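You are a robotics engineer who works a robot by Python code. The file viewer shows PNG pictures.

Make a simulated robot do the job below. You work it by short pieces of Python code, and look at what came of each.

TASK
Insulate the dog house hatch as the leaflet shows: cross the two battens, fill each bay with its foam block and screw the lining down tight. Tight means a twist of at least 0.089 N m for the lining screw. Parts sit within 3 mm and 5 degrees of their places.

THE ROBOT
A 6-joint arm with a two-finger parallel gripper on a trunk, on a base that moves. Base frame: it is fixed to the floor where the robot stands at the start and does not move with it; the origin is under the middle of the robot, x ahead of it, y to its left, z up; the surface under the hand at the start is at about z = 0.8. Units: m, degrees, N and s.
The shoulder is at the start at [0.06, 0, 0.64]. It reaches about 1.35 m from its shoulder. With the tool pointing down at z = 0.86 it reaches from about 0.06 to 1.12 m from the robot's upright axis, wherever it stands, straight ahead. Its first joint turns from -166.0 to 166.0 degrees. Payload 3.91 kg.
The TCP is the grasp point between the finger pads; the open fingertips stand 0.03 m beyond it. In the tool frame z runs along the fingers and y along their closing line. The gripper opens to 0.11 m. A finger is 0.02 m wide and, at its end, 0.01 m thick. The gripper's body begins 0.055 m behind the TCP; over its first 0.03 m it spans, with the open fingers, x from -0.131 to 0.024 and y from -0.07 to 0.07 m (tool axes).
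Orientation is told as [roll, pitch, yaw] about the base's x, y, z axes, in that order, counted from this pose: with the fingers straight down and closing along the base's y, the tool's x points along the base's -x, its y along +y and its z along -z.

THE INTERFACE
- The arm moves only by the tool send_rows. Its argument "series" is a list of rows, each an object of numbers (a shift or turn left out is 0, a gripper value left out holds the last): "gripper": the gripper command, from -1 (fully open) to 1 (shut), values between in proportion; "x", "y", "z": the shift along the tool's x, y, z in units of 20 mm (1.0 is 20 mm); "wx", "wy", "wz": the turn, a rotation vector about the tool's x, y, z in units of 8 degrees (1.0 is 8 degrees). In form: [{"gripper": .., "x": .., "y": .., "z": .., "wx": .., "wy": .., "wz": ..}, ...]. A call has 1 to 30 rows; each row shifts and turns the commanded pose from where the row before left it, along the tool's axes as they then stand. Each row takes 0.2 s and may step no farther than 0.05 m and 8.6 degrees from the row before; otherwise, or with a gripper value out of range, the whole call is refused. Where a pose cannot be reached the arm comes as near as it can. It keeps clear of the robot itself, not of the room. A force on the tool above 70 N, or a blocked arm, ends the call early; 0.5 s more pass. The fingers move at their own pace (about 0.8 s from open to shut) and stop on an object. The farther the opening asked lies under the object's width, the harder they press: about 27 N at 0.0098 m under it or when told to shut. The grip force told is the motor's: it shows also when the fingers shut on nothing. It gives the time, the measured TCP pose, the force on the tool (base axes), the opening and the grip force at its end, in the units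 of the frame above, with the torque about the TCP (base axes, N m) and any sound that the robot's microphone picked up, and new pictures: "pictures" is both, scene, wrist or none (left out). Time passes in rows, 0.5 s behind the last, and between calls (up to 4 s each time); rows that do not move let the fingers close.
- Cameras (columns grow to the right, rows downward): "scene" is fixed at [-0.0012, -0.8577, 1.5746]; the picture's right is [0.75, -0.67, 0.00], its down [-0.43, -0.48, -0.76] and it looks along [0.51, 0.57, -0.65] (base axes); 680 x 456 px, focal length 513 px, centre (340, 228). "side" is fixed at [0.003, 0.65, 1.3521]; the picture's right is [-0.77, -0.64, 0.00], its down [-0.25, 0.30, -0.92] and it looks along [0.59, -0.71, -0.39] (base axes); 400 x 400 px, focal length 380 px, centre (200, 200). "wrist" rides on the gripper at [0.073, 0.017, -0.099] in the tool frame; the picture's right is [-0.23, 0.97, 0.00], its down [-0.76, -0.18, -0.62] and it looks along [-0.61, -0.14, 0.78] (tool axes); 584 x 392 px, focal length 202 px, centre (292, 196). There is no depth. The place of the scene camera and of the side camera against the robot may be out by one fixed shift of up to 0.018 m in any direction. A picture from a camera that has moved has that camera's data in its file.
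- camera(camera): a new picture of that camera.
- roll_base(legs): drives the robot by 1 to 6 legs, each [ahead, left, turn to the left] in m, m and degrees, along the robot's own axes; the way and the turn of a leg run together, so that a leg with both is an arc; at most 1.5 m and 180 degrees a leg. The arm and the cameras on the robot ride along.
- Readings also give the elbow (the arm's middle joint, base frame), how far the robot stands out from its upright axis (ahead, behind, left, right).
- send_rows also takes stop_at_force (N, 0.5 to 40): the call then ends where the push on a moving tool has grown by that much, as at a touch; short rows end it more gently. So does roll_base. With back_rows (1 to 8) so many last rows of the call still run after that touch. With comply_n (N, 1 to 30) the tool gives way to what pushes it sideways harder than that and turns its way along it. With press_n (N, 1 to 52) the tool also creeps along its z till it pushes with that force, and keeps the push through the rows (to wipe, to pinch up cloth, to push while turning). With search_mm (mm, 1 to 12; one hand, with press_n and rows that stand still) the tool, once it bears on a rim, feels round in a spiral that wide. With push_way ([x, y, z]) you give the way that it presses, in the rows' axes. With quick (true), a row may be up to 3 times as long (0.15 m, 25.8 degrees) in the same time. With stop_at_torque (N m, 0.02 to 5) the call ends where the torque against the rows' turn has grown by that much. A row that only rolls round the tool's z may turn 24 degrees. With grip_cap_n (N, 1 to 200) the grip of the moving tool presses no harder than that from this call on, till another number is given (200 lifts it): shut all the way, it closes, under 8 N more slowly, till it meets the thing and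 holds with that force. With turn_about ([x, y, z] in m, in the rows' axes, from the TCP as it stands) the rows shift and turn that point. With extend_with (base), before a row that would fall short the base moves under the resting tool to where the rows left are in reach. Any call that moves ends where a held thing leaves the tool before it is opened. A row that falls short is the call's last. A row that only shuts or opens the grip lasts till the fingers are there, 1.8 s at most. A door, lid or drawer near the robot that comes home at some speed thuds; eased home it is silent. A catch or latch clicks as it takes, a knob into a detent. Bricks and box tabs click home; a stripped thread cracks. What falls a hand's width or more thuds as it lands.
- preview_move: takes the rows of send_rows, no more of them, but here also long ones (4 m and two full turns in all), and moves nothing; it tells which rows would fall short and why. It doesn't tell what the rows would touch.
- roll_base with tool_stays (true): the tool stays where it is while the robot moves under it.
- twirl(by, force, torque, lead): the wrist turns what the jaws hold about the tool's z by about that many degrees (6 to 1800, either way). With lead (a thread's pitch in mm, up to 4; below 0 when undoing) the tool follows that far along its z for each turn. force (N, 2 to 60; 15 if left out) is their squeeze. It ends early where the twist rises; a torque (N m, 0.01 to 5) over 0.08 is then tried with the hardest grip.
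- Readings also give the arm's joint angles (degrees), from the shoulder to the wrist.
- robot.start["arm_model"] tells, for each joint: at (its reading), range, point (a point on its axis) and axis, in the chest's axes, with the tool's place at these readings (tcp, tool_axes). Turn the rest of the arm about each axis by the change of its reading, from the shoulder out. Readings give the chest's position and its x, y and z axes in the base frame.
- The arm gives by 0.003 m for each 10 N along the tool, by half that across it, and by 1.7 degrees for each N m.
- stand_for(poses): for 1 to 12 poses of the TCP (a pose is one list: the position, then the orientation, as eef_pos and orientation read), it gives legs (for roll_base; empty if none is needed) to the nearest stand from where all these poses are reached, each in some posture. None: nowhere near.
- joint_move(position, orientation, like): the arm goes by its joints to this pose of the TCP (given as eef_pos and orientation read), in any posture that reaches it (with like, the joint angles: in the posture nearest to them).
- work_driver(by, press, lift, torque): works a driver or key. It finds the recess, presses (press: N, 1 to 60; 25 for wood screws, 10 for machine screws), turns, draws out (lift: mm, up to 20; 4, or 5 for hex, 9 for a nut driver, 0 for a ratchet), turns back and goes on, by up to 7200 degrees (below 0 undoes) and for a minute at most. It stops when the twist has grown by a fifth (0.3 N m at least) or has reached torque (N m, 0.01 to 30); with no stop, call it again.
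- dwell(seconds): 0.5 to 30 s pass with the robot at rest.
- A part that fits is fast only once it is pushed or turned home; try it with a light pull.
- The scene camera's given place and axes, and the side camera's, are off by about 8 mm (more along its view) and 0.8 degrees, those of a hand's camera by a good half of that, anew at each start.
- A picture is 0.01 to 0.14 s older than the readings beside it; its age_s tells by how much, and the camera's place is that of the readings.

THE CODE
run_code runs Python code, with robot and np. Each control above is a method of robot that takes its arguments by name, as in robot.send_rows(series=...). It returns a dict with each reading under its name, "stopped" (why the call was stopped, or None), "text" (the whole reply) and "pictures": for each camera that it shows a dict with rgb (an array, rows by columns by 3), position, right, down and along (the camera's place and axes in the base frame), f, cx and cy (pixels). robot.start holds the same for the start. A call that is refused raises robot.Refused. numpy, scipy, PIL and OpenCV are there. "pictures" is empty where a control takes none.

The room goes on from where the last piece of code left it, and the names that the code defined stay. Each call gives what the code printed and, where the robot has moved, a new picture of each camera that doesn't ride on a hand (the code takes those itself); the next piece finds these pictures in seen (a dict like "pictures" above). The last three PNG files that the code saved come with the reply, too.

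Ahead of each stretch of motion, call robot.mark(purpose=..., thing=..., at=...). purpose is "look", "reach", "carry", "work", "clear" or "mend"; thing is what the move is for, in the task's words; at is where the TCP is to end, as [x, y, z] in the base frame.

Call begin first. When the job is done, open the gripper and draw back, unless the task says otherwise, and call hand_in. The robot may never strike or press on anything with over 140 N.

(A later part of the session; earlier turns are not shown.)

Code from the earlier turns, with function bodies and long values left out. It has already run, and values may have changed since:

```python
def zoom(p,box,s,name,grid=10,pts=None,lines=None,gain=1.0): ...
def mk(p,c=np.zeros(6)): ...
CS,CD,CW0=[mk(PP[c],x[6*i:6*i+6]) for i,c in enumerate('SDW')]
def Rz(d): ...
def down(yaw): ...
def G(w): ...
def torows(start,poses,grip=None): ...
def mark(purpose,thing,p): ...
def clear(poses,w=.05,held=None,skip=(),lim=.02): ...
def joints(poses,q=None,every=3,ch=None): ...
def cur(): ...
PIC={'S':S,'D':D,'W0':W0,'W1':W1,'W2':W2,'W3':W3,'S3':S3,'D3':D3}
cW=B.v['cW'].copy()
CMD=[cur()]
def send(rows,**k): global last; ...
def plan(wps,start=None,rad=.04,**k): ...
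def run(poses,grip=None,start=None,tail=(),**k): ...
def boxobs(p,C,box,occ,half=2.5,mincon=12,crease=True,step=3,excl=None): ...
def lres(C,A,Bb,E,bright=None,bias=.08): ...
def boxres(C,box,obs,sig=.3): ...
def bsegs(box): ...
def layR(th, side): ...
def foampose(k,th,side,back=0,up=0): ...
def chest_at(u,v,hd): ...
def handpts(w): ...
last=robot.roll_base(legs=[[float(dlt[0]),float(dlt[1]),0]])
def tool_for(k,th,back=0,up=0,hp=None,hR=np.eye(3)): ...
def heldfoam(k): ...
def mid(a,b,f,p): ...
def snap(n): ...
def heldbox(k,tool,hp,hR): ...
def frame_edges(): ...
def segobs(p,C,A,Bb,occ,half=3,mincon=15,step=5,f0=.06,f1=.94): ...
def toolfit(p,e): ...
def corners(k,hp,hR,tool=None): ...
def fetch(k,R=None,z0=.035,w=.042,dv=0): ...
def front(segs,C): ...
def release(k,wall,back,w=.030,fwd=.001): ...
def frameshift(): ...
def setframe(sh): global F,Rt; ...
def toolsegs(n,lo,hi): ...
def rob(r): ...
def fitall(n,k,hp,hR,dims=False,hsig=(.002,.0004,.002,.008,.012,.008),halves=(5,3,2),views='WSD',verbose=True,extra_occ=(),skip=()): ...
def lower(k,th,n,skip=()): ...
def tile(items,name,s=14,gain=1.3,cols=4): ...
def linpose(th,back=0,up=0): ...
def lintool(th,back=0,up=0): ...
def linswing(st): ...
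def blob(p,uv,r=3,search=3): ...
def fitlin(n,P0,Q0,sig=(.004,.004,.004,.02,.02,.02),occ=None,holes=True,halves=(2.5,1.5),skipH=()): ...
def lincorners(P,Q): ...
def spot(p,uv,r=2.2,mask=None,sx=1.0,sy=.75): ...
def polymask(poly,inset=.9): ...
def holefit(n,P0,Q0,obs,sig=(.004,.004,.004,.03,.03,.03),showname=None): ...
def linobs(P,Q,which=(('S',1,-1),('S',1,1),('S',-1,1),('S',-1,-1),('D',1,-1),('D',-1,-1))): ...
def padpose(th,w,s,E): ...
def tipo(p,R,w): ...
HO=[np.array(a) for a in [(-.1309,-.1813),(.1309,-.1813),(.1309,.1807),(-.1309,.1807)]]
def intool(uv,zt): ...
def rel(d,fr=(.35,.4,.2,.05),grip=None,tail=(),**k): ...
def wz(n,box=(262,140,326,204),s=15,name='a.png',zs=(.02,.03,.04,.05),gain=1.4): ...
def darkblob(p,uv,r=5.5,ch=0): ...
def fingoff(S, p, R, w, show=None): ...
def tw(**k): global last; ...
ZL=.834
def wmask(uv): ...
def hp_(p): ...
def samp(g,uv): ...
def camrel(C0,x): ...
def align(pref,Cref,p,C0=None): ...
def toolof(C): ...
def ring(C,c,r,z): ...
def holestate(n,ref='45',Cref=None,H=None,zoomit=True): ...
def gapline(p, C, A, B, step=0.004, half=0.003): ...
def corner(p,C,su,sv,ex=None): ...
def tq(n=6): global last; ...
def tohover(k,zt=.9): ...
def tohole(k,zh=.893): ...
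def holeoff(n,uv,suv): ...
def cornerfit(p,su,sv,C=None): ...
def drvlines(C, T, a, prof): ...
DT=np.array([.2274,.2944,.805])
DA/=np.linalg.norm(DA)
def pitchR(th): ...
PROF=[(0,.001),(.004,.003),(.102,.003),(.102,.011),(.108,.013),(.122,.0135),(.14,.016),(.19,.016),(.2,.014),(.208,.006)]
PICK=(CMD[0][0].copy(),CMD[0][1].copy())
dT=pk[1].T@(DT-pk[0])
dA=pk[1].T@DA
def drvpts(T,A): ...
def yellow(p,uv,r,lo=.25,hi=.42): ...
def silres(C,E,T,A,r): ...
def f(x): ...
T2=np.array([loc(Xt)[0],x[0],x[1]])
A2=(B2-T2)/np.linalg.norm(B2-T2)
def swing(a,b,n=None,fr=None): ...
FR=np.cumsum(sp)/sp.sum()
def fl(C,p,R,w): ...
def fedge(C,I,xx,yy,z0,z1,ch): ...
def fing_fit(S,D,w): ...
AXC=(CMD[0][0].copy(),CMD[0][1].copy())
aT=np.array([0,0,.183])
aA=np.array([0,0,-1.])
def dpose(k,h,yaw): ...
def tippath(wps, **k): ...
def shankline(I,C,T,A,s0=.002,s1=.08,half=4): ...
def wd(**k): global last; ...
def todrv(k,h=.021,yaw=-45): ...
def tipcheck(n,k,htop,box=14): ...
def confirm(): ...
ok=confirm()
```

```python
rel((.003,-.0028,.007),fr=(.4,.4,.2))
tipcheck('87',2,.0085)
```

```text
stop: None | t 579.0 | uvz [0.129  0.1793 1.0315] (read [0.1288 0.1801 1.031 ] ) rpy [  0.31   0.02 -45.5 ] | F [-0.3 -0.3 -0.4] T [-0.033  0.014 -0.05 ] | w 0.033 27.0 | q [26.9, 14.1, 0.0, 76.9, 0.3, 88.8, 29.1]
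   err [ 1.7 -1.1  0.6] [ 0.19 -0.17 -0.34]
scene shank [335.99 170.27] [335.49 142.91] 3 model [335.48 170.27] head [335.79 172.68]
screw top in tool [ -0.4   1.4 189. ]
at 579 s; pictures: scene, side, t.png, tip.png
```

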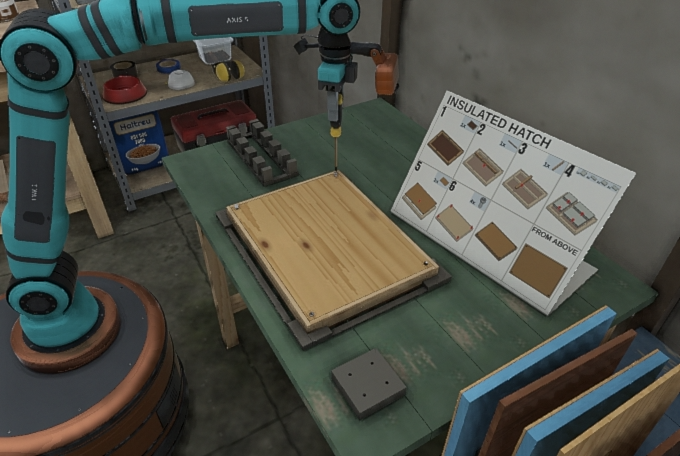

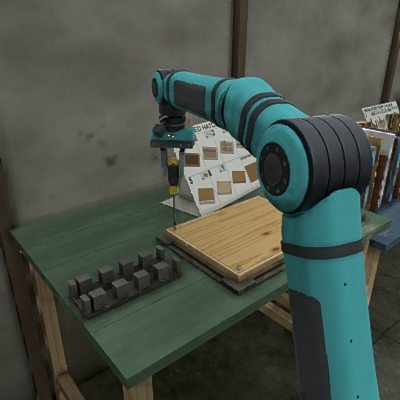

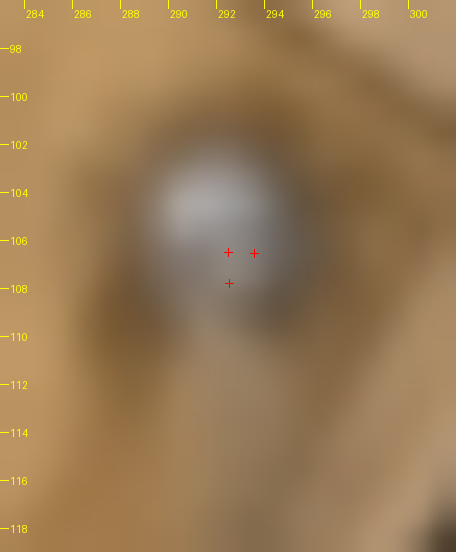

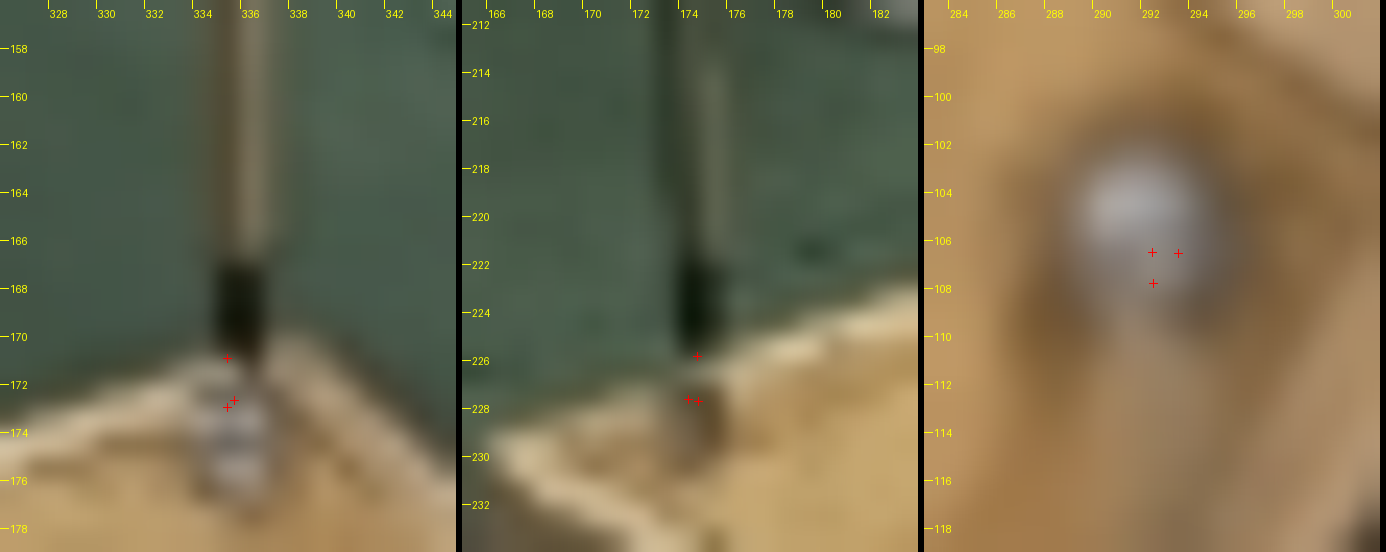

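```python
def drive(k):
    mark('work','lining screw',np.r_[HO[k],ZL+.002+.183])
    for i in range(2):
        r=wd(by=3600,press=10,lift=4,torque=.15)
        print('tip over lining',round(cur()[0][2]-.183-ZL,4),round(last['eef_pos'][2]-.183-ZL,4))
        extra=[l for l in r['text'].split('\n') if not l.startswith(('time','eef_pos','orientation','ft_force','wrist_torque','gripper_width','finger_force','joint angles','elbow','robot x','stands out','chest','joints allow','turned'))]
        if r['stopped'] or extra: break
    return r
r=drive(2)
tipcheck('88',2,.004)
```

```text
stop: None | t 638.1 | uvz [0.1277 0.1826 1.0258] (read [0.1294 0.1812 1.0279] ) rpy [   0.4     0.46 -140.11] | F [-0.2 -0.5 -1.8] T [0.   0.   0.01] | w 0.033 26.8 | q [26.8, 13.8, 0.0, 77.8, 0.3, 87.5, 123.7]
   > turned: 679.0
{'stopped': None, 'time': 638.1, 'ft_force': [-0.3, -0.5, -1.8], 'wrist_torque': [0.0, 0.0, 0.01], 'gripper_width': 0.033, 'finger_force': 26.8, 'turned': 679.0}
tip over lining 0.0088 0.0109
stop: the twist has grown | t 665.5 | uvz [0.1303 0.1789 1.0187] (read [0.1308 0.1793 1.0188] ) rpy [  0.29   0.72 -48.46] | F [-0.5 -0.2 -0.1] T [ 0.042  0.048 -0.14 ] | w 0.033 27.0 | q [27.0, 14.4, 0.0, 77.8, 0.6, 88.1, 32.0]
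   > turned: 461.0
   > stopped: the twist has grown
{'stopped': 'the twist has grown', 'time': 665.5, 'ft_force': [-0.5, -0.1, -0.1], 'wrist_torque': [0.05, 0.04, -0.14], 'gripper_width': 0.033, 'finger_force': 27.0, 'turned': 461.0}
tip over lining 0.0017 0.0018
scene shank [335.75 174.33] [338.4  147.43] 3 model [335.19 174.32] head [335.79 174.19]
screw top in tool [ -1.3   0.7 180.7]
at 666 s; pictures: scene, side, t.png, tip.png
```

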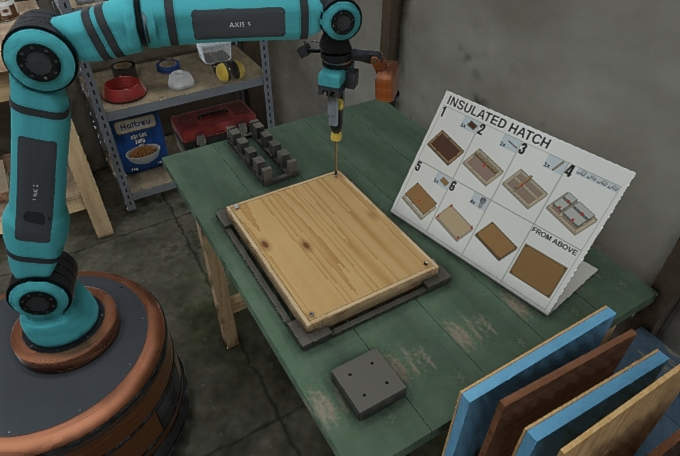

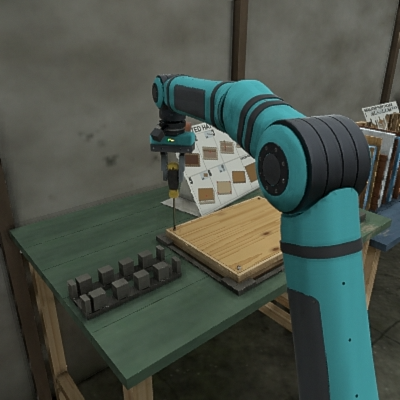

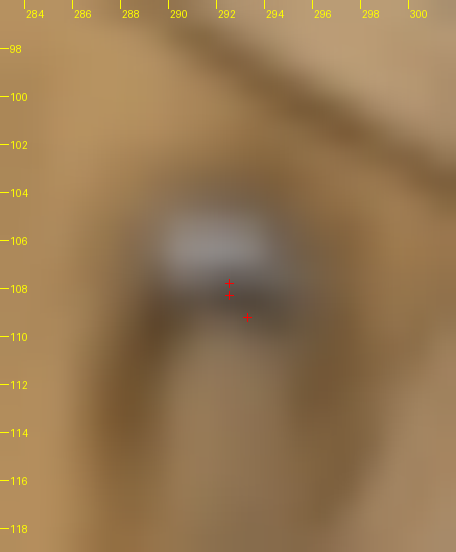

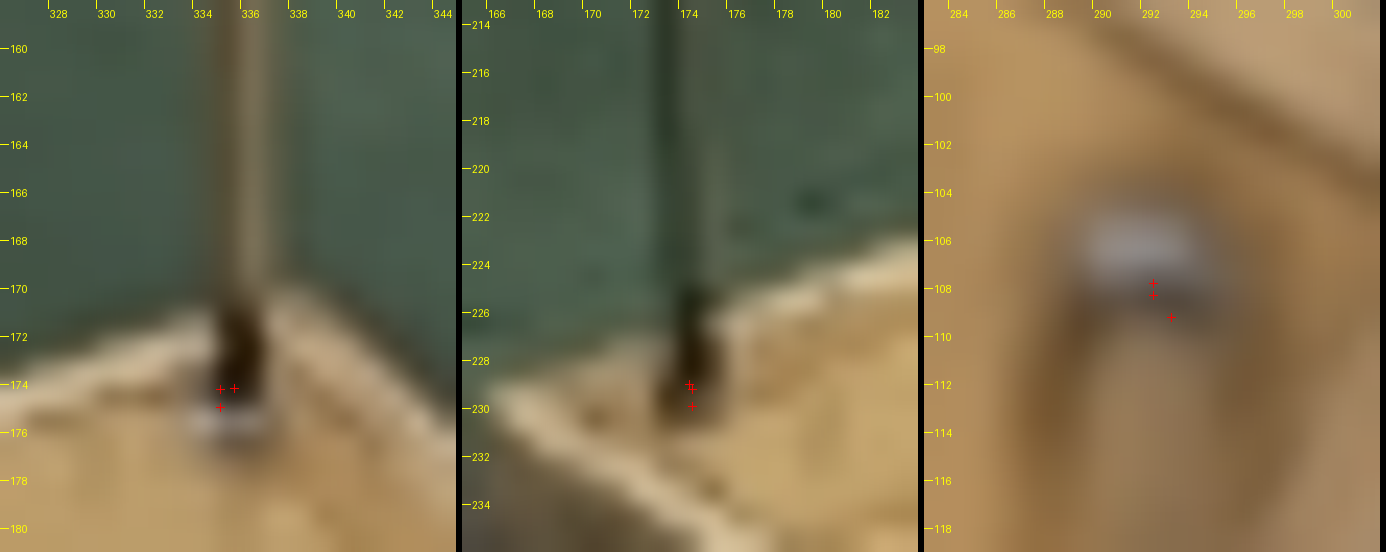

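```python
r=send([{'wz':1/8},{},{}]); 
print(r['wrist_torque'])
ok=confirm()
```

```text
stop: None | t 666.4 | uvz [0.1303 0.1776 1.0182] (read [0.13   0.1793 1.0192] ) rpy [  0.41   0.51 -49.61] | F [ 0.1  0.1 -0.4] T [ 0.025 -0.026  0.02 ] | w 0.033 26.6 | q [27.0, 14.2, 0.0, 78.0, 0.6, 87.8, 33.0]
   > mean force: [-0.39, 0.13, -1.37]
   err [-0.1 -1.3 -0.6] [-0.08 -0.23 -0.16]
[0.02, -0.03, 0.02]
stop: stopped in row 14: the torque grew by the amount asked; the commanded pose is now the measured one | t 669.5 | uvz [0.1313 0.1794 1.0184] (read [0.1314 0.1802 1.019 ] ) rpy [ -0.05   0.7  -60.08] | F [ 0.   0.  -1.6] T [ 0.031 -0.004  0.02 ] | w 0.033 27.1 | q [26.9, 14.4, 0.0, 77.8, 0.5, 88.2, 43.5]
   > stopped in row 14: the torque grew by the amount asked; the commanded pose is now the measured one
confirm turned 10.5
at 670 s; pictures: scene, side
```

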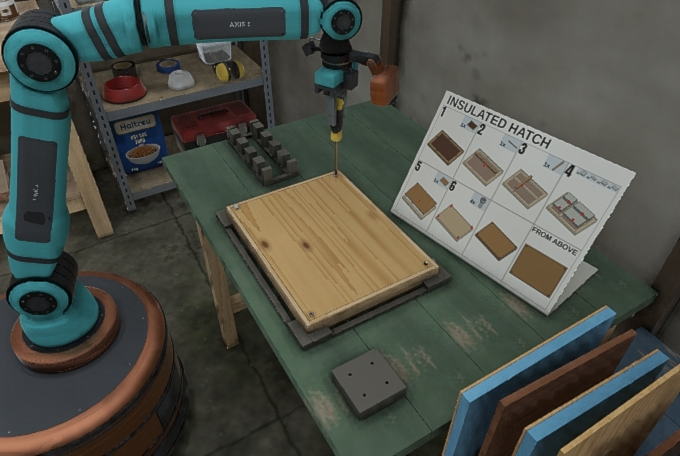

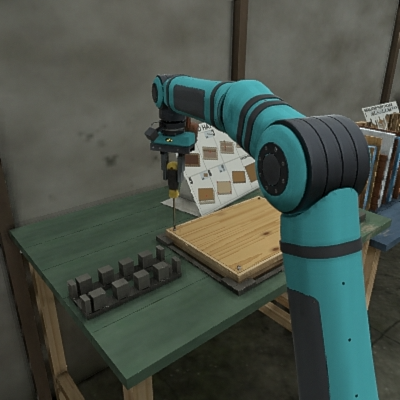

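```python
q0=last['joint angles'][6]
r=send([{},{}]+[{'wz':1./8}]*10,press_n=9,stop_at_torque=.15)
print('turned',round(last['joint angles'][6]-q0,1))
```

```text
stop: stopped in row 5: the torque grew by the amount asked; the commanded pose is now the measured one | t 671.0 | uvz [0.1313 0.1785 1.0176] (read [0.1311 0.18   1.019 ] ) rpy [  0.18   0.71 -60.7 ] | F [-0.1  0.5 -0.8] T [-0.01  -0.002  0.06 ] | w 0.033 26.8 | q [27.0, 14.4, 0.0, 77.8, 0.6, 88.0, 44.1]
   > stopped in row 5: the torque grew by the amount asked; the commanded pose is now the measured one
turned 0.6
at 671 s; pictures: scene, side
```

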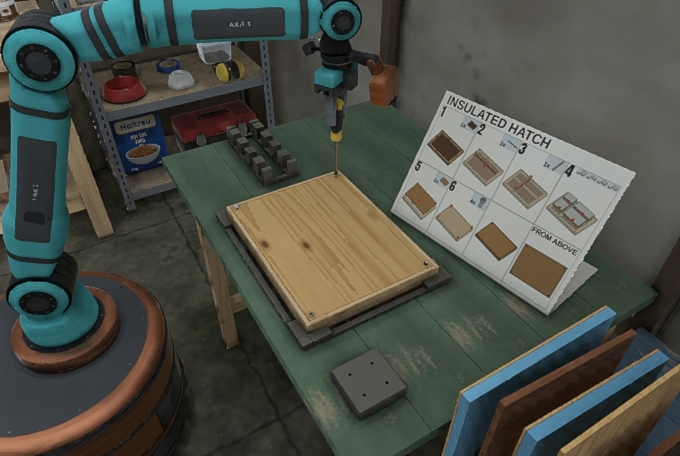

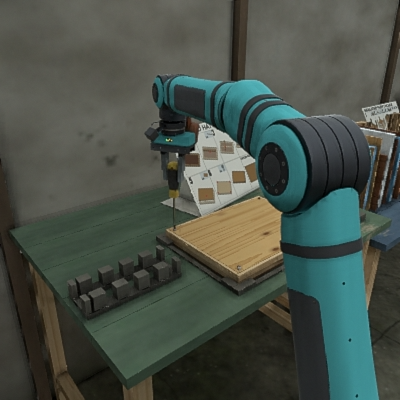

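```python
ps=todrv(3);clear(ps[1:],.033,held=drvpts(aT,aA),lim=.02);joints(ps,every=0)
mark('reach','lining screw',ps[-1][0])
run(ps)
tipcheck('89',3,.0085)
```

```text
10 rows; near: {('held', 'scr3'): (0.01, 9)}
max step 4.3
stop: None | t 673.7 | uvz [-0.1328  0.183   1.0386] (read [-0.1316  0.1832  1.0402] ) rpy [ -0.02  -0.26 -45.15] | F [ 0.7  0.  -1. ] T [ 0.015 -0.028 -0.02 ] | w 0.033 27.5 | q [35.0, -9.9, 0.0, 103.2, -0.1, 86.4, 20.6]
   err [-1.9  2.3  0.6] [-0.2  -0.16 -0.15]
scene shank [235.88 200.  ] [229.03 171.62] 3 model [234.88 200.17] head [236.58 205.63]
screw top in tool [ -2.1  -0.2 196.1]
at 674 s; pictures: scene, side, t.png, tip.png
```

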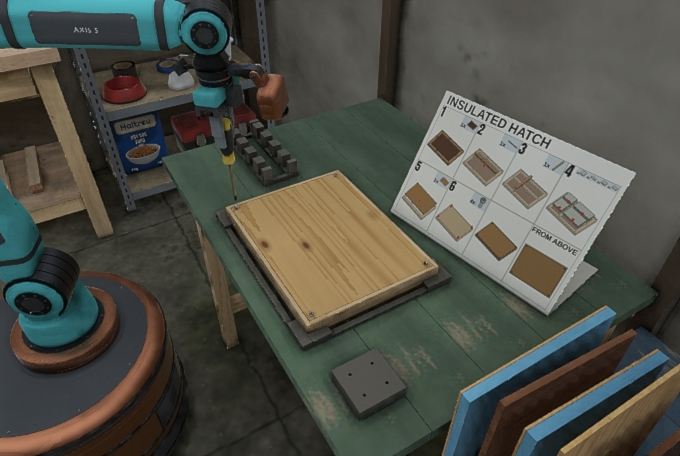

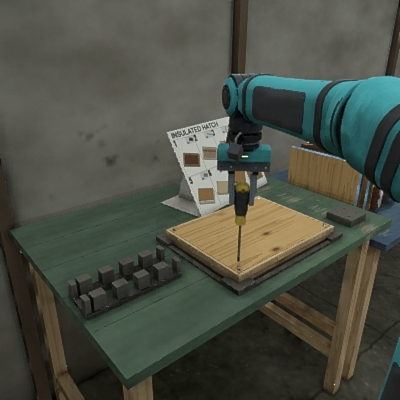

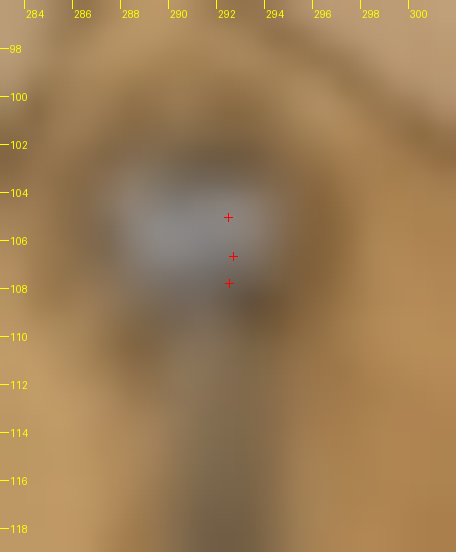

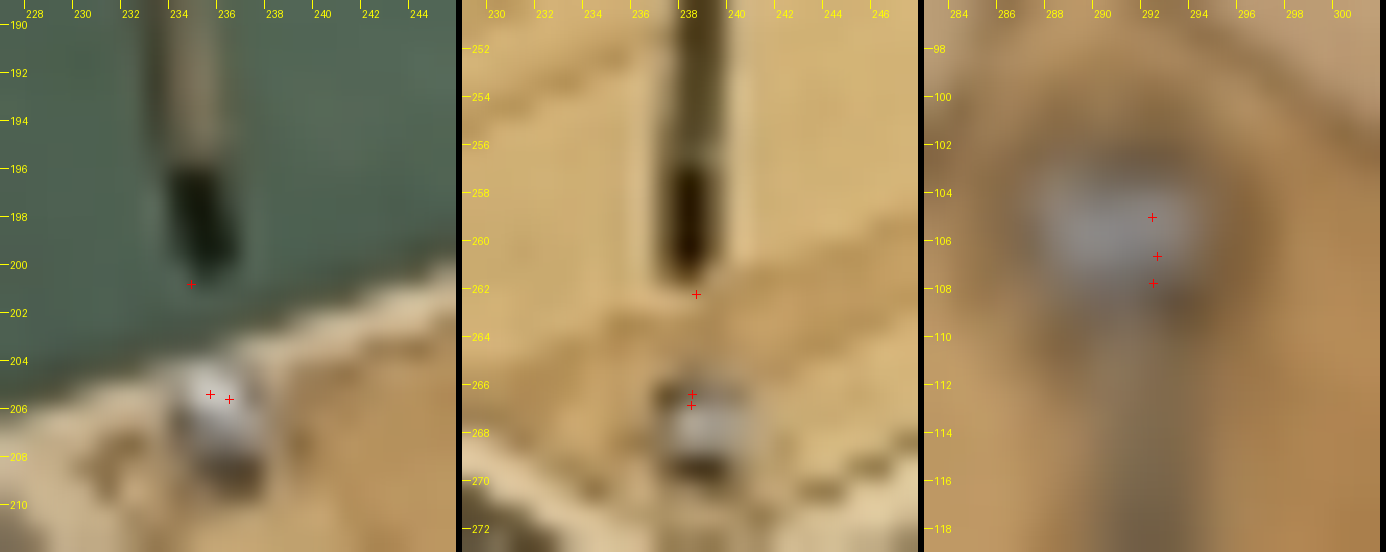

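```python
rel((.0002,-.0021,.0078),fr=(.4,.4,.2))
r=drive(3)
tipcheck('90',3,.004)
```

```text
stop: None | t 674.8 | uvz [-0.1329  0.1798  1.0312] (read [-0.1319  0.1808  1.0312] ) rpy [ -0.07  -0.23 -45.11] | F [-0.  -0.3 -0.4] T [0.01  0.002 0.05 ] | w 0.033 27.1 | q [35.3, -9.9, 0.0, 104.1, 0.0, 85.6, 20.3]
   err [ 0.2 -0.2  0.8] [-0.15 -0.07 -0.07]
stop: None | t 733.8 | uvz [-0.1331  0.1805  1.0253] (read [-0.1317  0.1813  1.0256] ) rpy [  -0.02    0.14 -152.37] | F [-0.4 -0.1 -1.9] T [-0.057 -0.021 -0.03 ] | w 0.033 27.2 | q [35.4, -9.8, 0.0, 104.6, 0.3, 85.0, 127.4]
   > turned: 788.0
{'stopped': None, 'time': 733.8, 'ft_force': [-0.4, 0.0, -1.9], 'wrist_torque': [-0.06, -0.01, -0.03], 'gripper_width': 0.033, 'finger_force': 27.2, 'turned': 788.0}
tip over lining 0.0083 0.0086
stop: the twist has grown | t 753.4 | uvz [-0.1338  0.1797  1.0176] (read [-0.1323  0.1812  1.02  ] ) rpy [   0.21    0.52 -140.69] | F [ 0.3 -0.5  0.5] T [-0.013  0.018  0.   ] | w 0.033 26.9 | q [35.6, -9.9, 0.0, 105.4, 0.6, 84.0, 115.4]
   > turned: 347.0
   > stopped: the twist has grown
{'stopped': 'the twist has grown', 'time': 753.4, 'ft_force': [0.2, -0.5, 0.5], 'wrist_torque': [-0.01, 0.02, 0.0], 'gripper_width': 0.033, 'finger_force': 26.9, 'turned': 347.0}
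tip over lining 0.0006 0.003
scene shank [236.44 207.92] [232.18 179.96] 3 model [236.49 207.92] head [236.82 207.18]
screw top in tool [  1.2   0.4 179.6]
at 753 s; pictures: scene, side, t.png, tip.png
```

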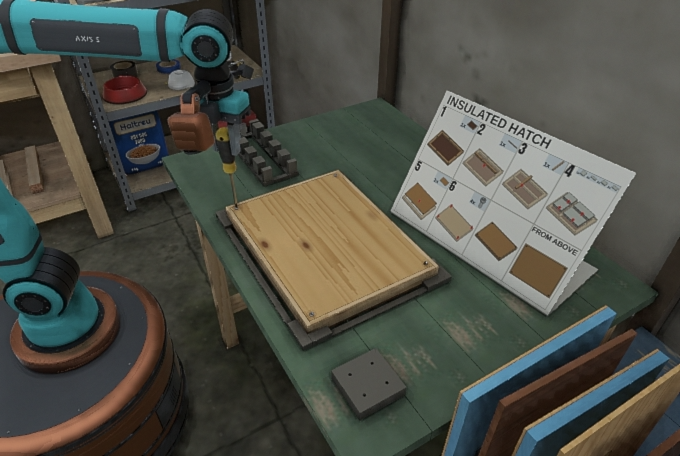

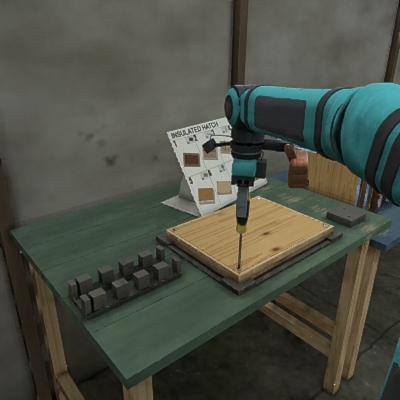

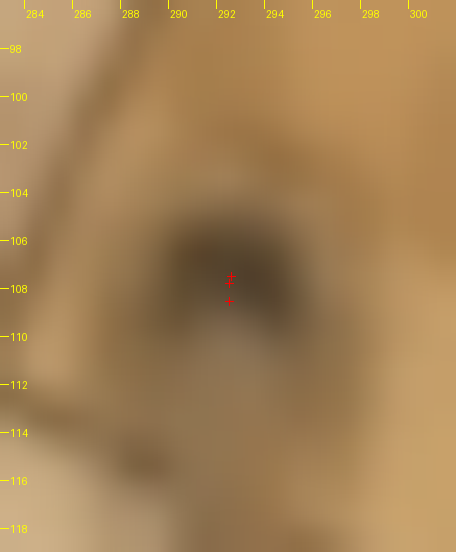

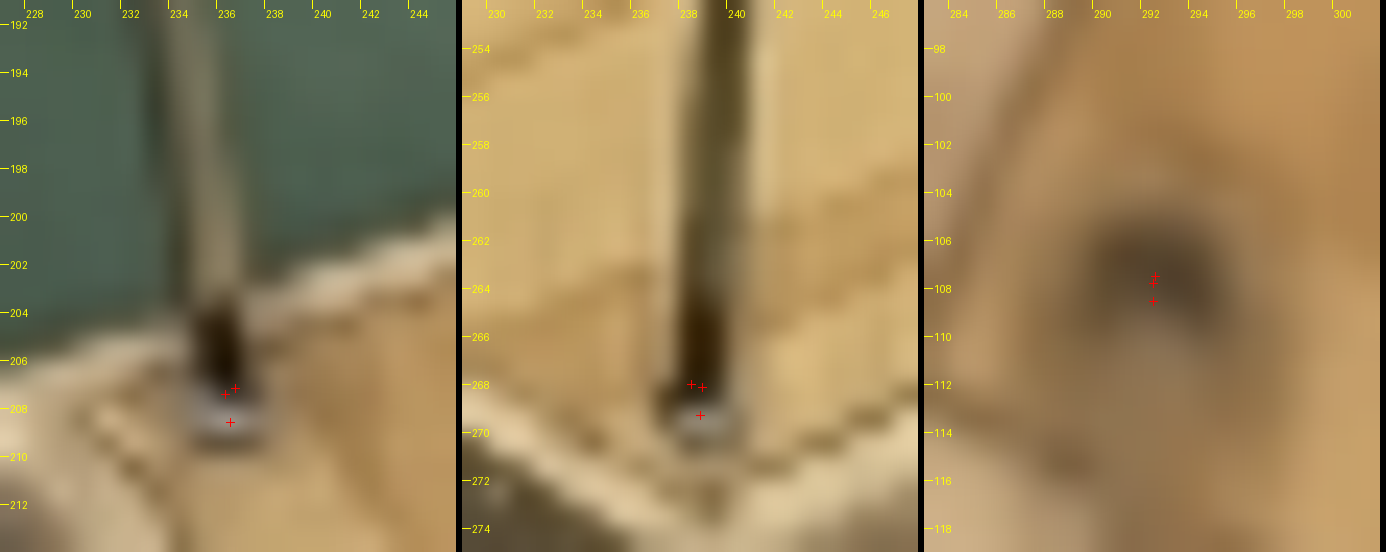

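```python
ok=confirm()
a=CMD[0];t0=a[0]+a[1]@aT
LAY2=(AXC[0]+[0,0,.005],AXC[1]);end=(LAY2[0]+LAY2[1]@aT,LAY2[1]);print(end[0])
up=down(-20)
w1=(t0+[0,0,.04],a[1])
w2=(np.array([-.095,.09,ZL+.055]),Rz(-45)@pitchR(88))
w3=(end[0]+[-.012,.008,.035],Rz(0)@pitchR(20))
ps=tippath([w1,w2,w3,end],rad=.05,v=.03,w=8)
clear(ps[1:],.033,held=drvpts(aT,aA),lim=.02);joints(ps,every=2)
print([round(float(np.linalg.norm(b[0]-a_[0])),3) for a_,b in zip([a]+ps[:-1],ps)])
```

```text
stop: stopped in row 10: the torque grew by the amount asked; the commanded pose is now the measured one | t 755.8 | uvz [-0.1337  0.1793  1.0173] (read [-0.1324  0.1809  1.02  ] ) rpy [   0.09    0.6  -146.32] | F [0.2 0.8 1.8] T [-0.031  0.004  0.04 ] | w 0.033 26.8 | q [35.7, -9.9, 0.0, 105.4, 0.6, 84.0, 121.1]
   > stopped in row 10: the torque grew by the amount asked; the commanded pose is now the measured one
confirm turned 5.7
[ 0.0297 -0.0298  0.8461]
27 rows; near: {('held', 'lid'): (0.0035, 26), ('tip', 'lid'): (0.0112, 26), ('fing', 'lid'): (0.0119, 26)}
0 [ 36. -10.   0. 105.   0.  85. 121.] 0.0
2 [ 36.  -9.   0. 101.   0.  88. 113.] 0.0
4 [ 37.  -8.   0. 100.  -0.  88.  97.] 0.0
6 [38. -7.  0. 99. -0. 88. 80.] 0.0
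8 [39. -6.  0. 97. -1. 88. 63.] 0.0
10 [40. -5.  0. 96. -1. 88. 47.] 0.0
12 [41. -4.  0. 95. -1. 88. 30.] 0.0
14 [42. -5.  0. 95. -0. 85. 14.] 0.0
16 [ 45. -10.   0. 102.   4.  71.   1.] 0.0
18 [ 51. -14.   0. 109.  15.  57. -17.] 0.0
20 [ 58. -16.   0. 117.  35.  47. -45.] 0.0
22 [ 65. -14.   0. 123.  62.  46. -80.] 0.0
24 [  71.   -8.    0.  127.   86.   55. -112.] 0.0
26 [  72.   -0.    0.  133.  105.   66. -135.] 0.0
27 [  72.    2.    0.  134.  108.   69. -139.] 0.0
max step 18.0
[0.01, 0.021, 0.012, 0.007, 0.007, 0.007, 0.007, 0.007, 0.007, 0.007, 0.007, 0.007, 0.007, 0.007, 0.006, 0.01, 0.013, 0.014, 0.016, 0.018, 0.02, 0.022, 0.024, 0.026, 0.03, 0.038, 0.029, 0.015]
at 756 s; pictures: scene, side
```

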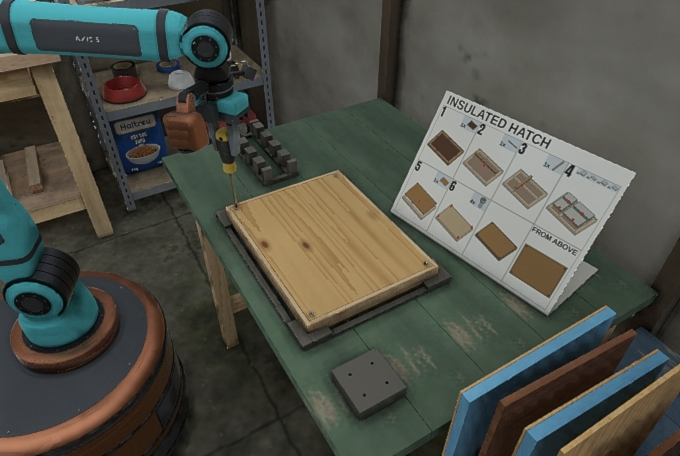

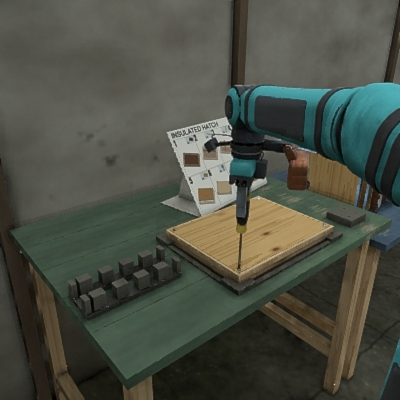

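```python
LAY2=(AXC[0]+[0,0,.006],AXC[1]);end=(LAY2[0]+LAY2[1]@aT,LAY2[1])
w2=(np.array([-.085,.07,ZL+.055]),Rz(-40)@pitchR(80))
w3=(end[0]+[-.012,.006,.03],Rz(0)@pitchR(20))
ps=tippath([w1,w2,w3,end],rad=.06,v=.03,w=8.2)
tail=ps[-5:];fine=plan(tail[1:],start=tail[0],v=.022,w=6,ease=(False,True),rad=.01)
ps=ps[:-4]+fine
clear(ps[1:],.033,held=drvpts(aT,aA),lim=.02);joints(ps,every=0)
print([round(float(np.linalg.norm(b[0]-a_[0])),3) for a_,b in zip([a]+ps[:-1],ps)])
print(robot.preview_move(series=torows(CMD[0],ps)[:30])['text'])
mark('carry','screwdriver',AXC[0])
run(ps)
snap('91');p,R=cur()
zoom(PIC['S91'],(215,215,350,305),7.5,'b.png',grid=10,gain=1.2,lines=drvlines(CS,p+R@aT,R@aA,PROF))
zoom(PIC['D91'],(240,195,350,275),9,'c.png',grid=10,gain=1.2,lines=drvlines(CD,p+R@aT,R@aA,PROF))
```

```text
28 rows; near: {('held', 'scr3'): (0.0199, 0), ('held', 'lid'): (0.0045, 27), ('tip', 'lid'): (0.0122, 27), ('fing', 'lid'): (0.0128, 27)}
max step 18.8
[0.01, 0.02, 0.012, 0.007, 0.006, 0.006, 0.006, 0.006, 0.007, 0.007, 0.007, 0.007, 0.008, 0.008, 0.008, 0.011, 0.015, 0.017, 0.019, 0.021, 0.023, 0.025, 0.027, 0.021, 0.021, 0.021, 0.021, 0.015, 0.008]
every row is in reach
stop: None | t 762.0 | uvz [-0.1541 -0.0304  0.858 ] (read [-0.1517 -0.0301  0.859 ] ) rpy [  0.37 -86.85  -0.69] | F [ 0.5 -0.6 -0.8] T [0.009 0.063 0.02 ] | w 0.0329 26.9 | q [72.2, 1.2, 0.0, 134.7, 109.1, 68.2, -138.7]
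   err [-1.1  0.2 -0.1] [ 0.1  -0.29 -0.57]
at 762 s; pictures: scene, side, b.png, c.png
```

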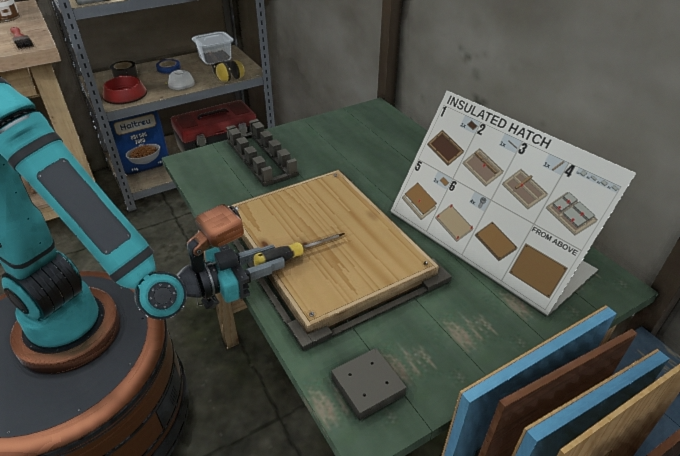

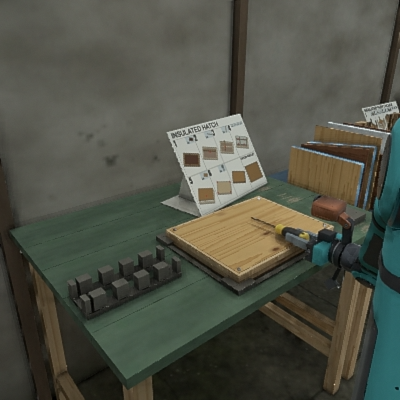

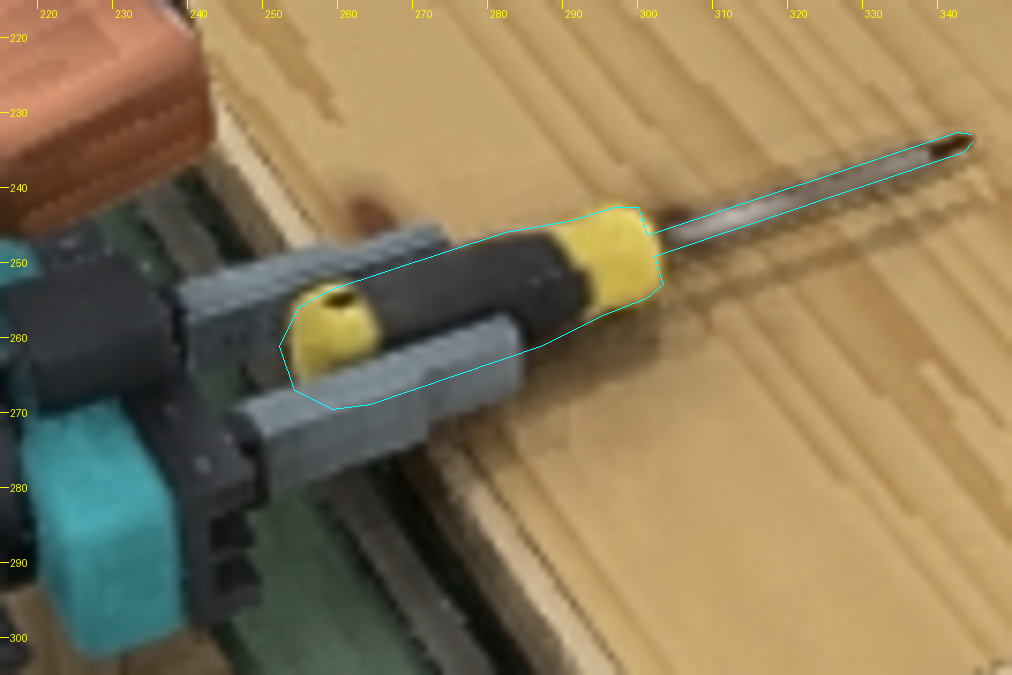

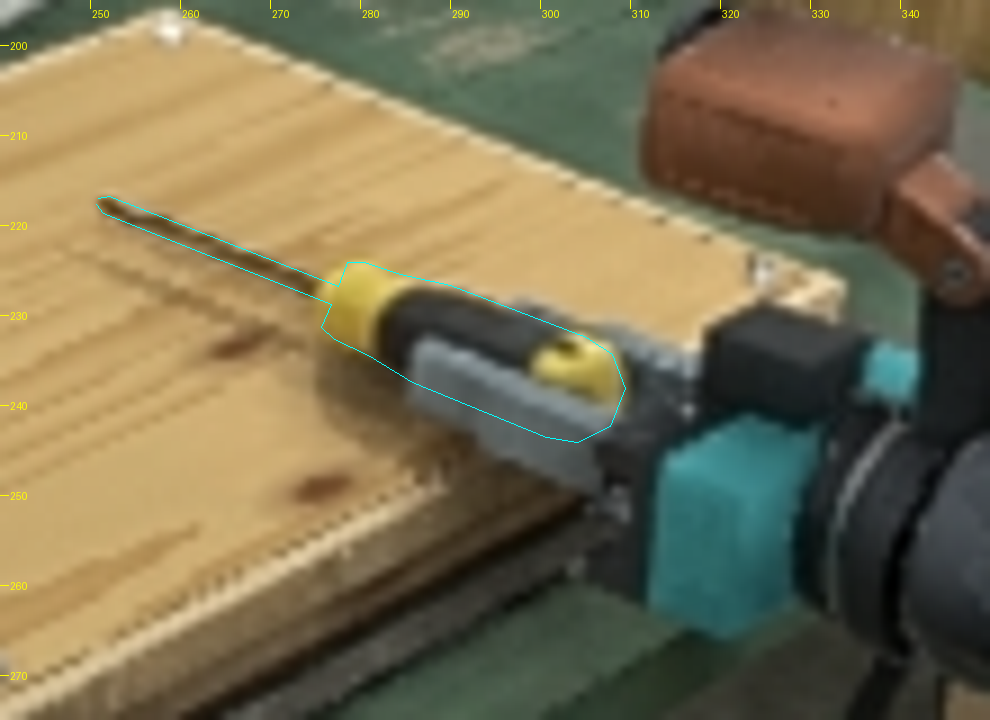

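```python
send([{'x':.1},{'x':.075}]+[{'x':.05}]*6,stop_at_force=2.5)
send([{'gripper':G(.054)},{},{}])
snap('92');p,R=cur()
zoom(PIC['S92'],(215,215,350,305),7.5,'b.png',grid=10,gain=1.2,lines=drvlines(CS,T2,A2,PROF))
zoom(PIC['D92'],(240,195,350,275),9,'c.png',grid=10,gain=1.2,lines=drvlines(CD,T2,A2,PROF))
```

```text
stop: stopped in row 8: the force on the tool changed by as much as was asked; the commanded pose now lies on the row's line, as far along as the tool got | t 764.3 | uvz [-0.1535 -0.0295  0.8516] (read [-0.1527 -0.0296  0.8517] ) rpy [  1.43 -86.73  -1.69] | F [ 1.2 -0.3 -0.8] T [0.011 0.104 0.02 ] | w 0.0329 27.1 | q [72.2, 1.7, 0.0, 135.0, 109.3, 68.5, -139.5]
   > stopped in row 8: the force on the tool changed by as much as was asked; the commanded pose now lies on the row's line, as far along as the tool got
stop: None | t 765.3 | uvz [-0.1534 -0.0296  0.8513] (read [-0.1526 -0.0296  0.8514] ) rpy [  2.11 -86.67  -2.37] | F [0.3 0.3 0.3] T [-0.033  0.014  0.01 ] | w 0.0538 0.0 | q [72.2, 1.7, 0.0, 135.0, 109.3, 68.4, -139.5]
   > mean force: [0.08, -0.2, -0.38]
   err [ 0.1 -0.1 -0.3] [ 0.04  0.06 -0.  ]
at 765 s; pictures: scene, side, b.png, c.png
```

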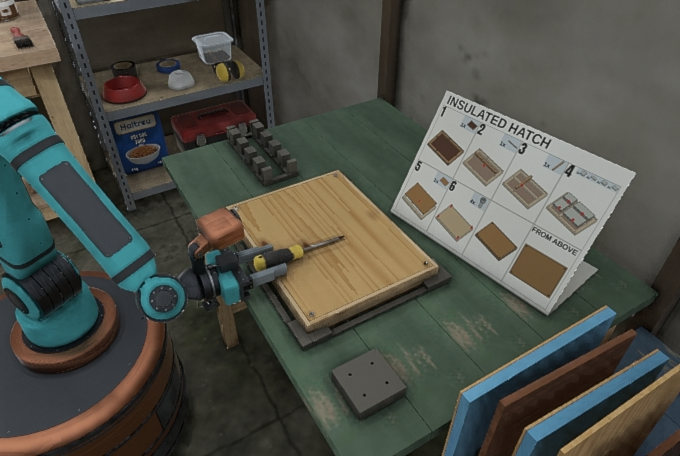

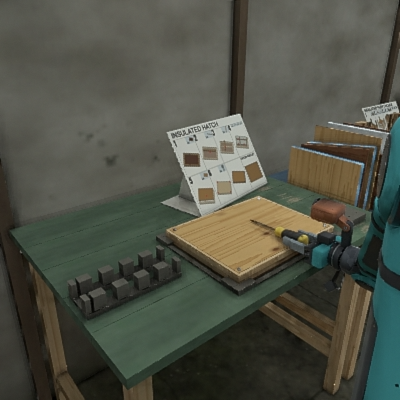

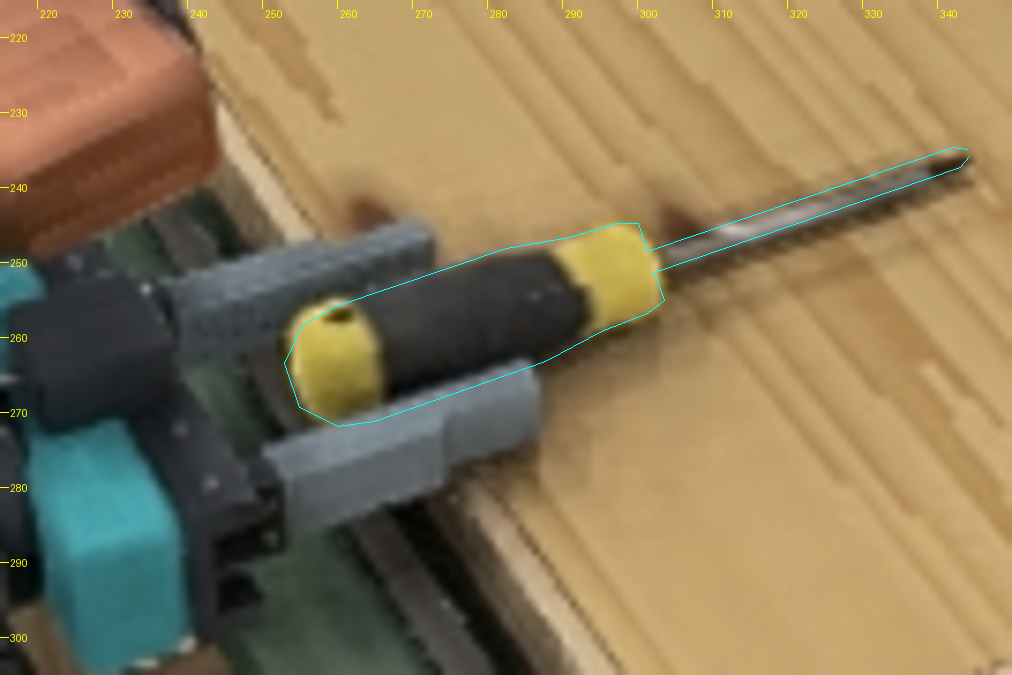

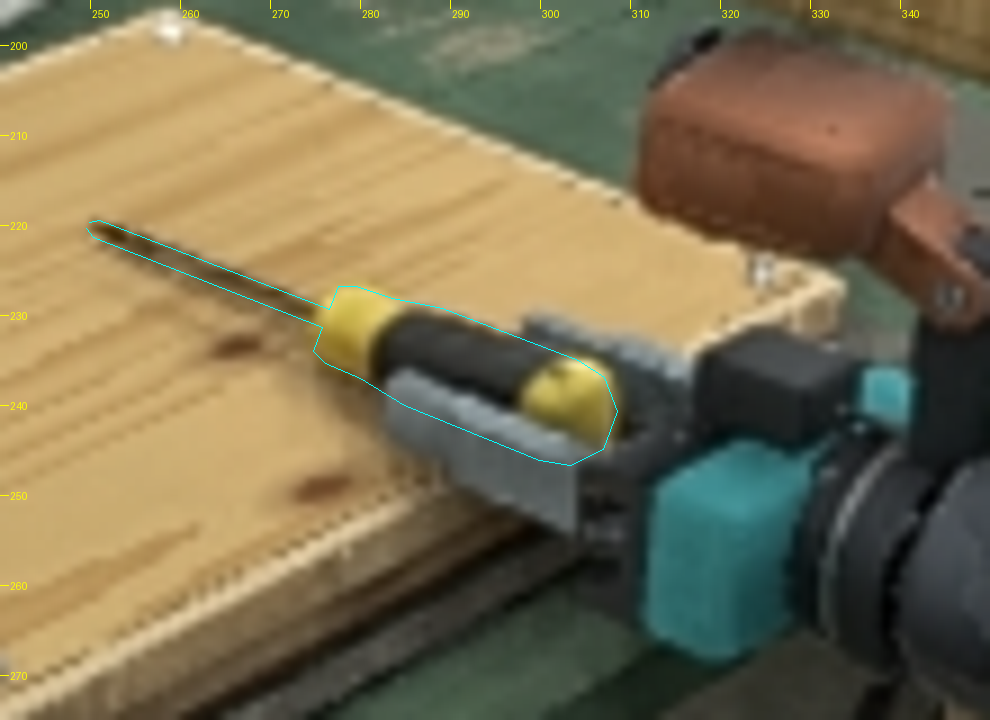

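```python
TOP=(np.array([-.1225,-.0292,.8683]),down(-.3))
a=CMD[0];ps=swing(a,TOP,fr=FR);ps=[(p+[0,0,.003*np.sin(np.pi*f_)],R) for (p,R),f_ in zip(ps,FR)]
clear(ps,.054,lim=.02);joints(ps,every=0)
mark('reach','screwdriver',TOP[0])
run(ps)
snap('93');p,R=cur()
zoom(PIC['W93'],(200,60,390,255),5,'a.png',grid=10,gain=1.3,lines=drvlines(mk(PIC['W93'],cW),p+R@dT,R@dA,PROF))
```

```text
14 rows; near: {('tip', 'lid'): (0.0043, 13), ('fing', 'lid'): (0.0079, 0)}
max step 11.8
stop: None | t 768.5 | uvz [-0.1217 -0.0315  0.8679] (read [-0.1221 -0.031   0.8685] ) rpy [ 0.06 -0.06 -0.12] | F [ 1.1 -0.3  1. ] T [-0.041  0.003  0.02 ] | w 0.0538 0.0 | q [52.9, 4.4, 0.0, 106.4, 0.0, 68.9, -42.5]
   err [ 0.8 -2.3 -0.4] [ 0.06 -0.06  0.18]
at 768 s; pictures: scene, side, a.png
```

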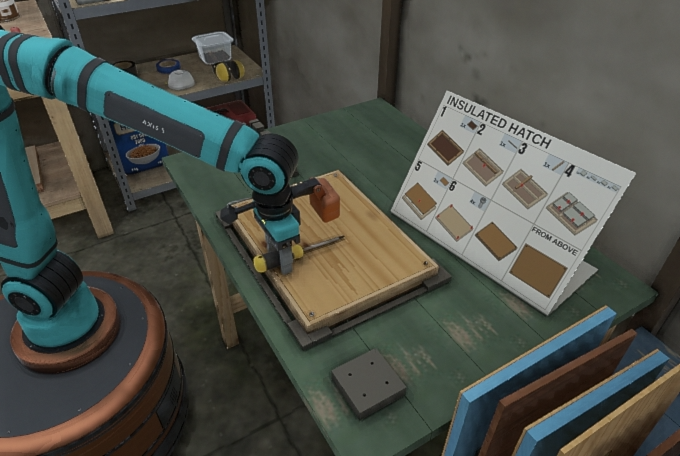

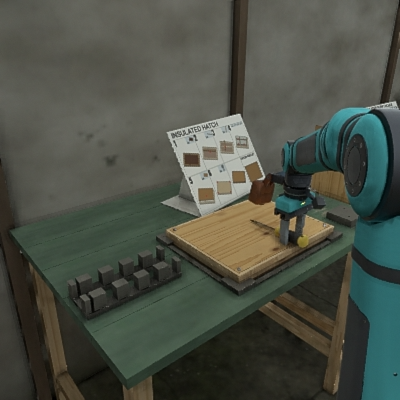

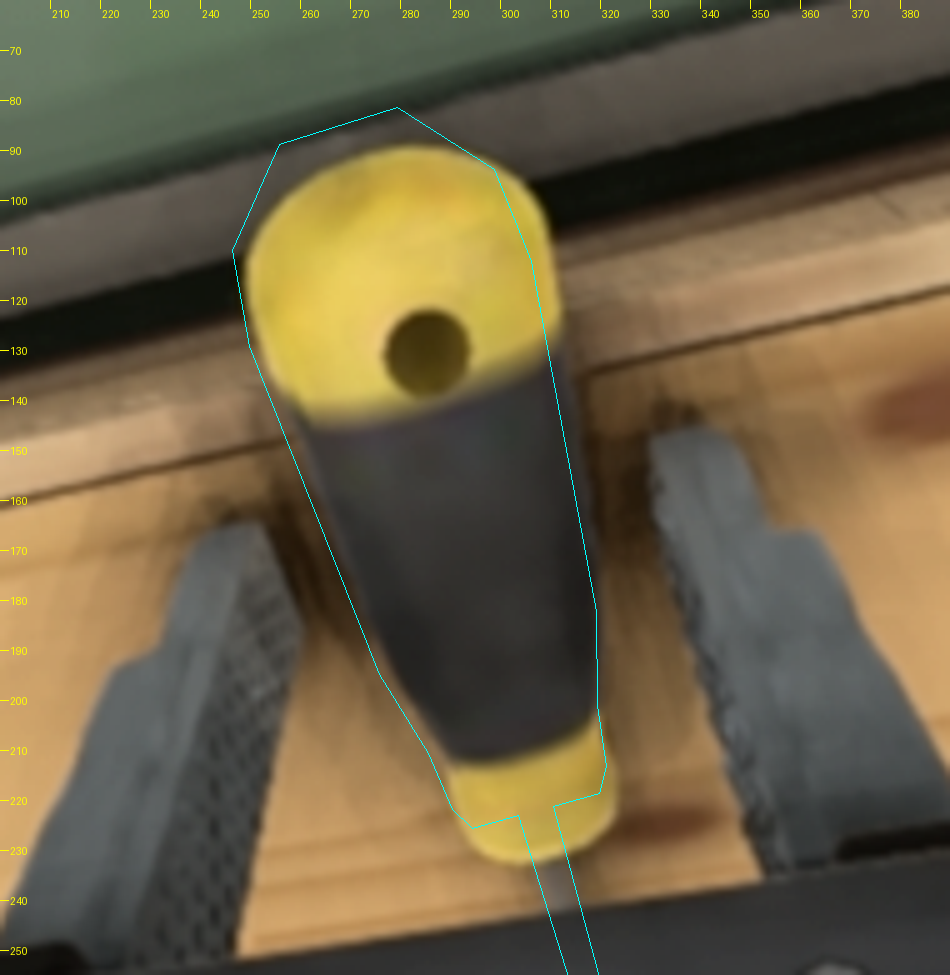

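```python
r=send([{'y':.1},{'gripper':1.0},{},{}])
a=CMD[0];hov=(PICK[0]+[0,0,.006],PICK[1])
ps=plan([(a[0]+[0,0,.03],a[1]),mid(a,PICK,.8,(.13,.125,.905)),(PICK[0]+[-.004,.004,.06],PICK[1]),(PICK[0]+[0,0,.02],PICK[1])],rad=.035,v=.038,w=8)
ps+=[(PICK[0]+[0,0,.011],PICK[1]),hov]
clear(ps[1:],.033,held=drvpts(dT,dA),lim=.025); joints(ps,every=0)
print([round(float(np.linalg.norm(b[0]-a_[0])),3) for a_,b in zip([a]+ps[:-1],ps)])
if .031<r['gripper_width']<.035:
    mark('carry','screwdriver',PICK[0])
    run(ps)
    snap('94');p,R=cur()
    zoom(PIC['S94'],(335,110,425,200),10,'b.png',grid=10,gain=1.3,lines=drvlines(CS,DT,DA,PROF))
    zoom(PIC['W94'],(0,0,584,392),1.8,'a.png',grid=50)
```

```text
stop: None | t 769.5 | uvz [-0.1231 -0.0292  0.8672] (read [-0.1215 -0.0288  0.8679] ) rpy [ 0.18 -0.05 -0.03] | F [-0.8  0.6  0.9] T [ 0.013 -0.069  0.   ] | w 0.0331 26.9 | q [52.7, 4.4, 0.0, 106.5, 0.1, 69.1, -42.4]
   > mean force: [-0.38, 0.71, 1.09]
   err [-0.9 -1.3 -1. ] [ 0.17 -0.03  0.22]
17 rows; near: {('tip', 'table'): (0.0096, 16), ('cam', 'leaf'): (0.0243, 16), ('held', 'table'): (0.0028, 16)}
max step 5.6
[0.012, 0.021, 0.03, 0.03, 0.03, 0.03, 0.03, 0.03, 0.03, 0.03, 0.031, 0.035, 0.035, 0.035, 0.024, 0.012, 0.009, 0.005]
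stop: None | t 773.6 | uvz [0.2292 0.1437 0.839 ] (read [0.2302 0.1445 0.8396] ) rpy [-0.02 -0.08 90.02] | F [ 0.2 -0.3 -1.2] T [-0.051  0.001  0.01 ] | w 0.0331 26.9 | q [27.3, 26.2, 0.0, 79.4, 0.1, 74.1, -106.9]
   err [ 0.1  0.4 -0.8] [-0.04  0.23 -0.23]
at 774 s; pictures: scene, side, b.png, a.png
```

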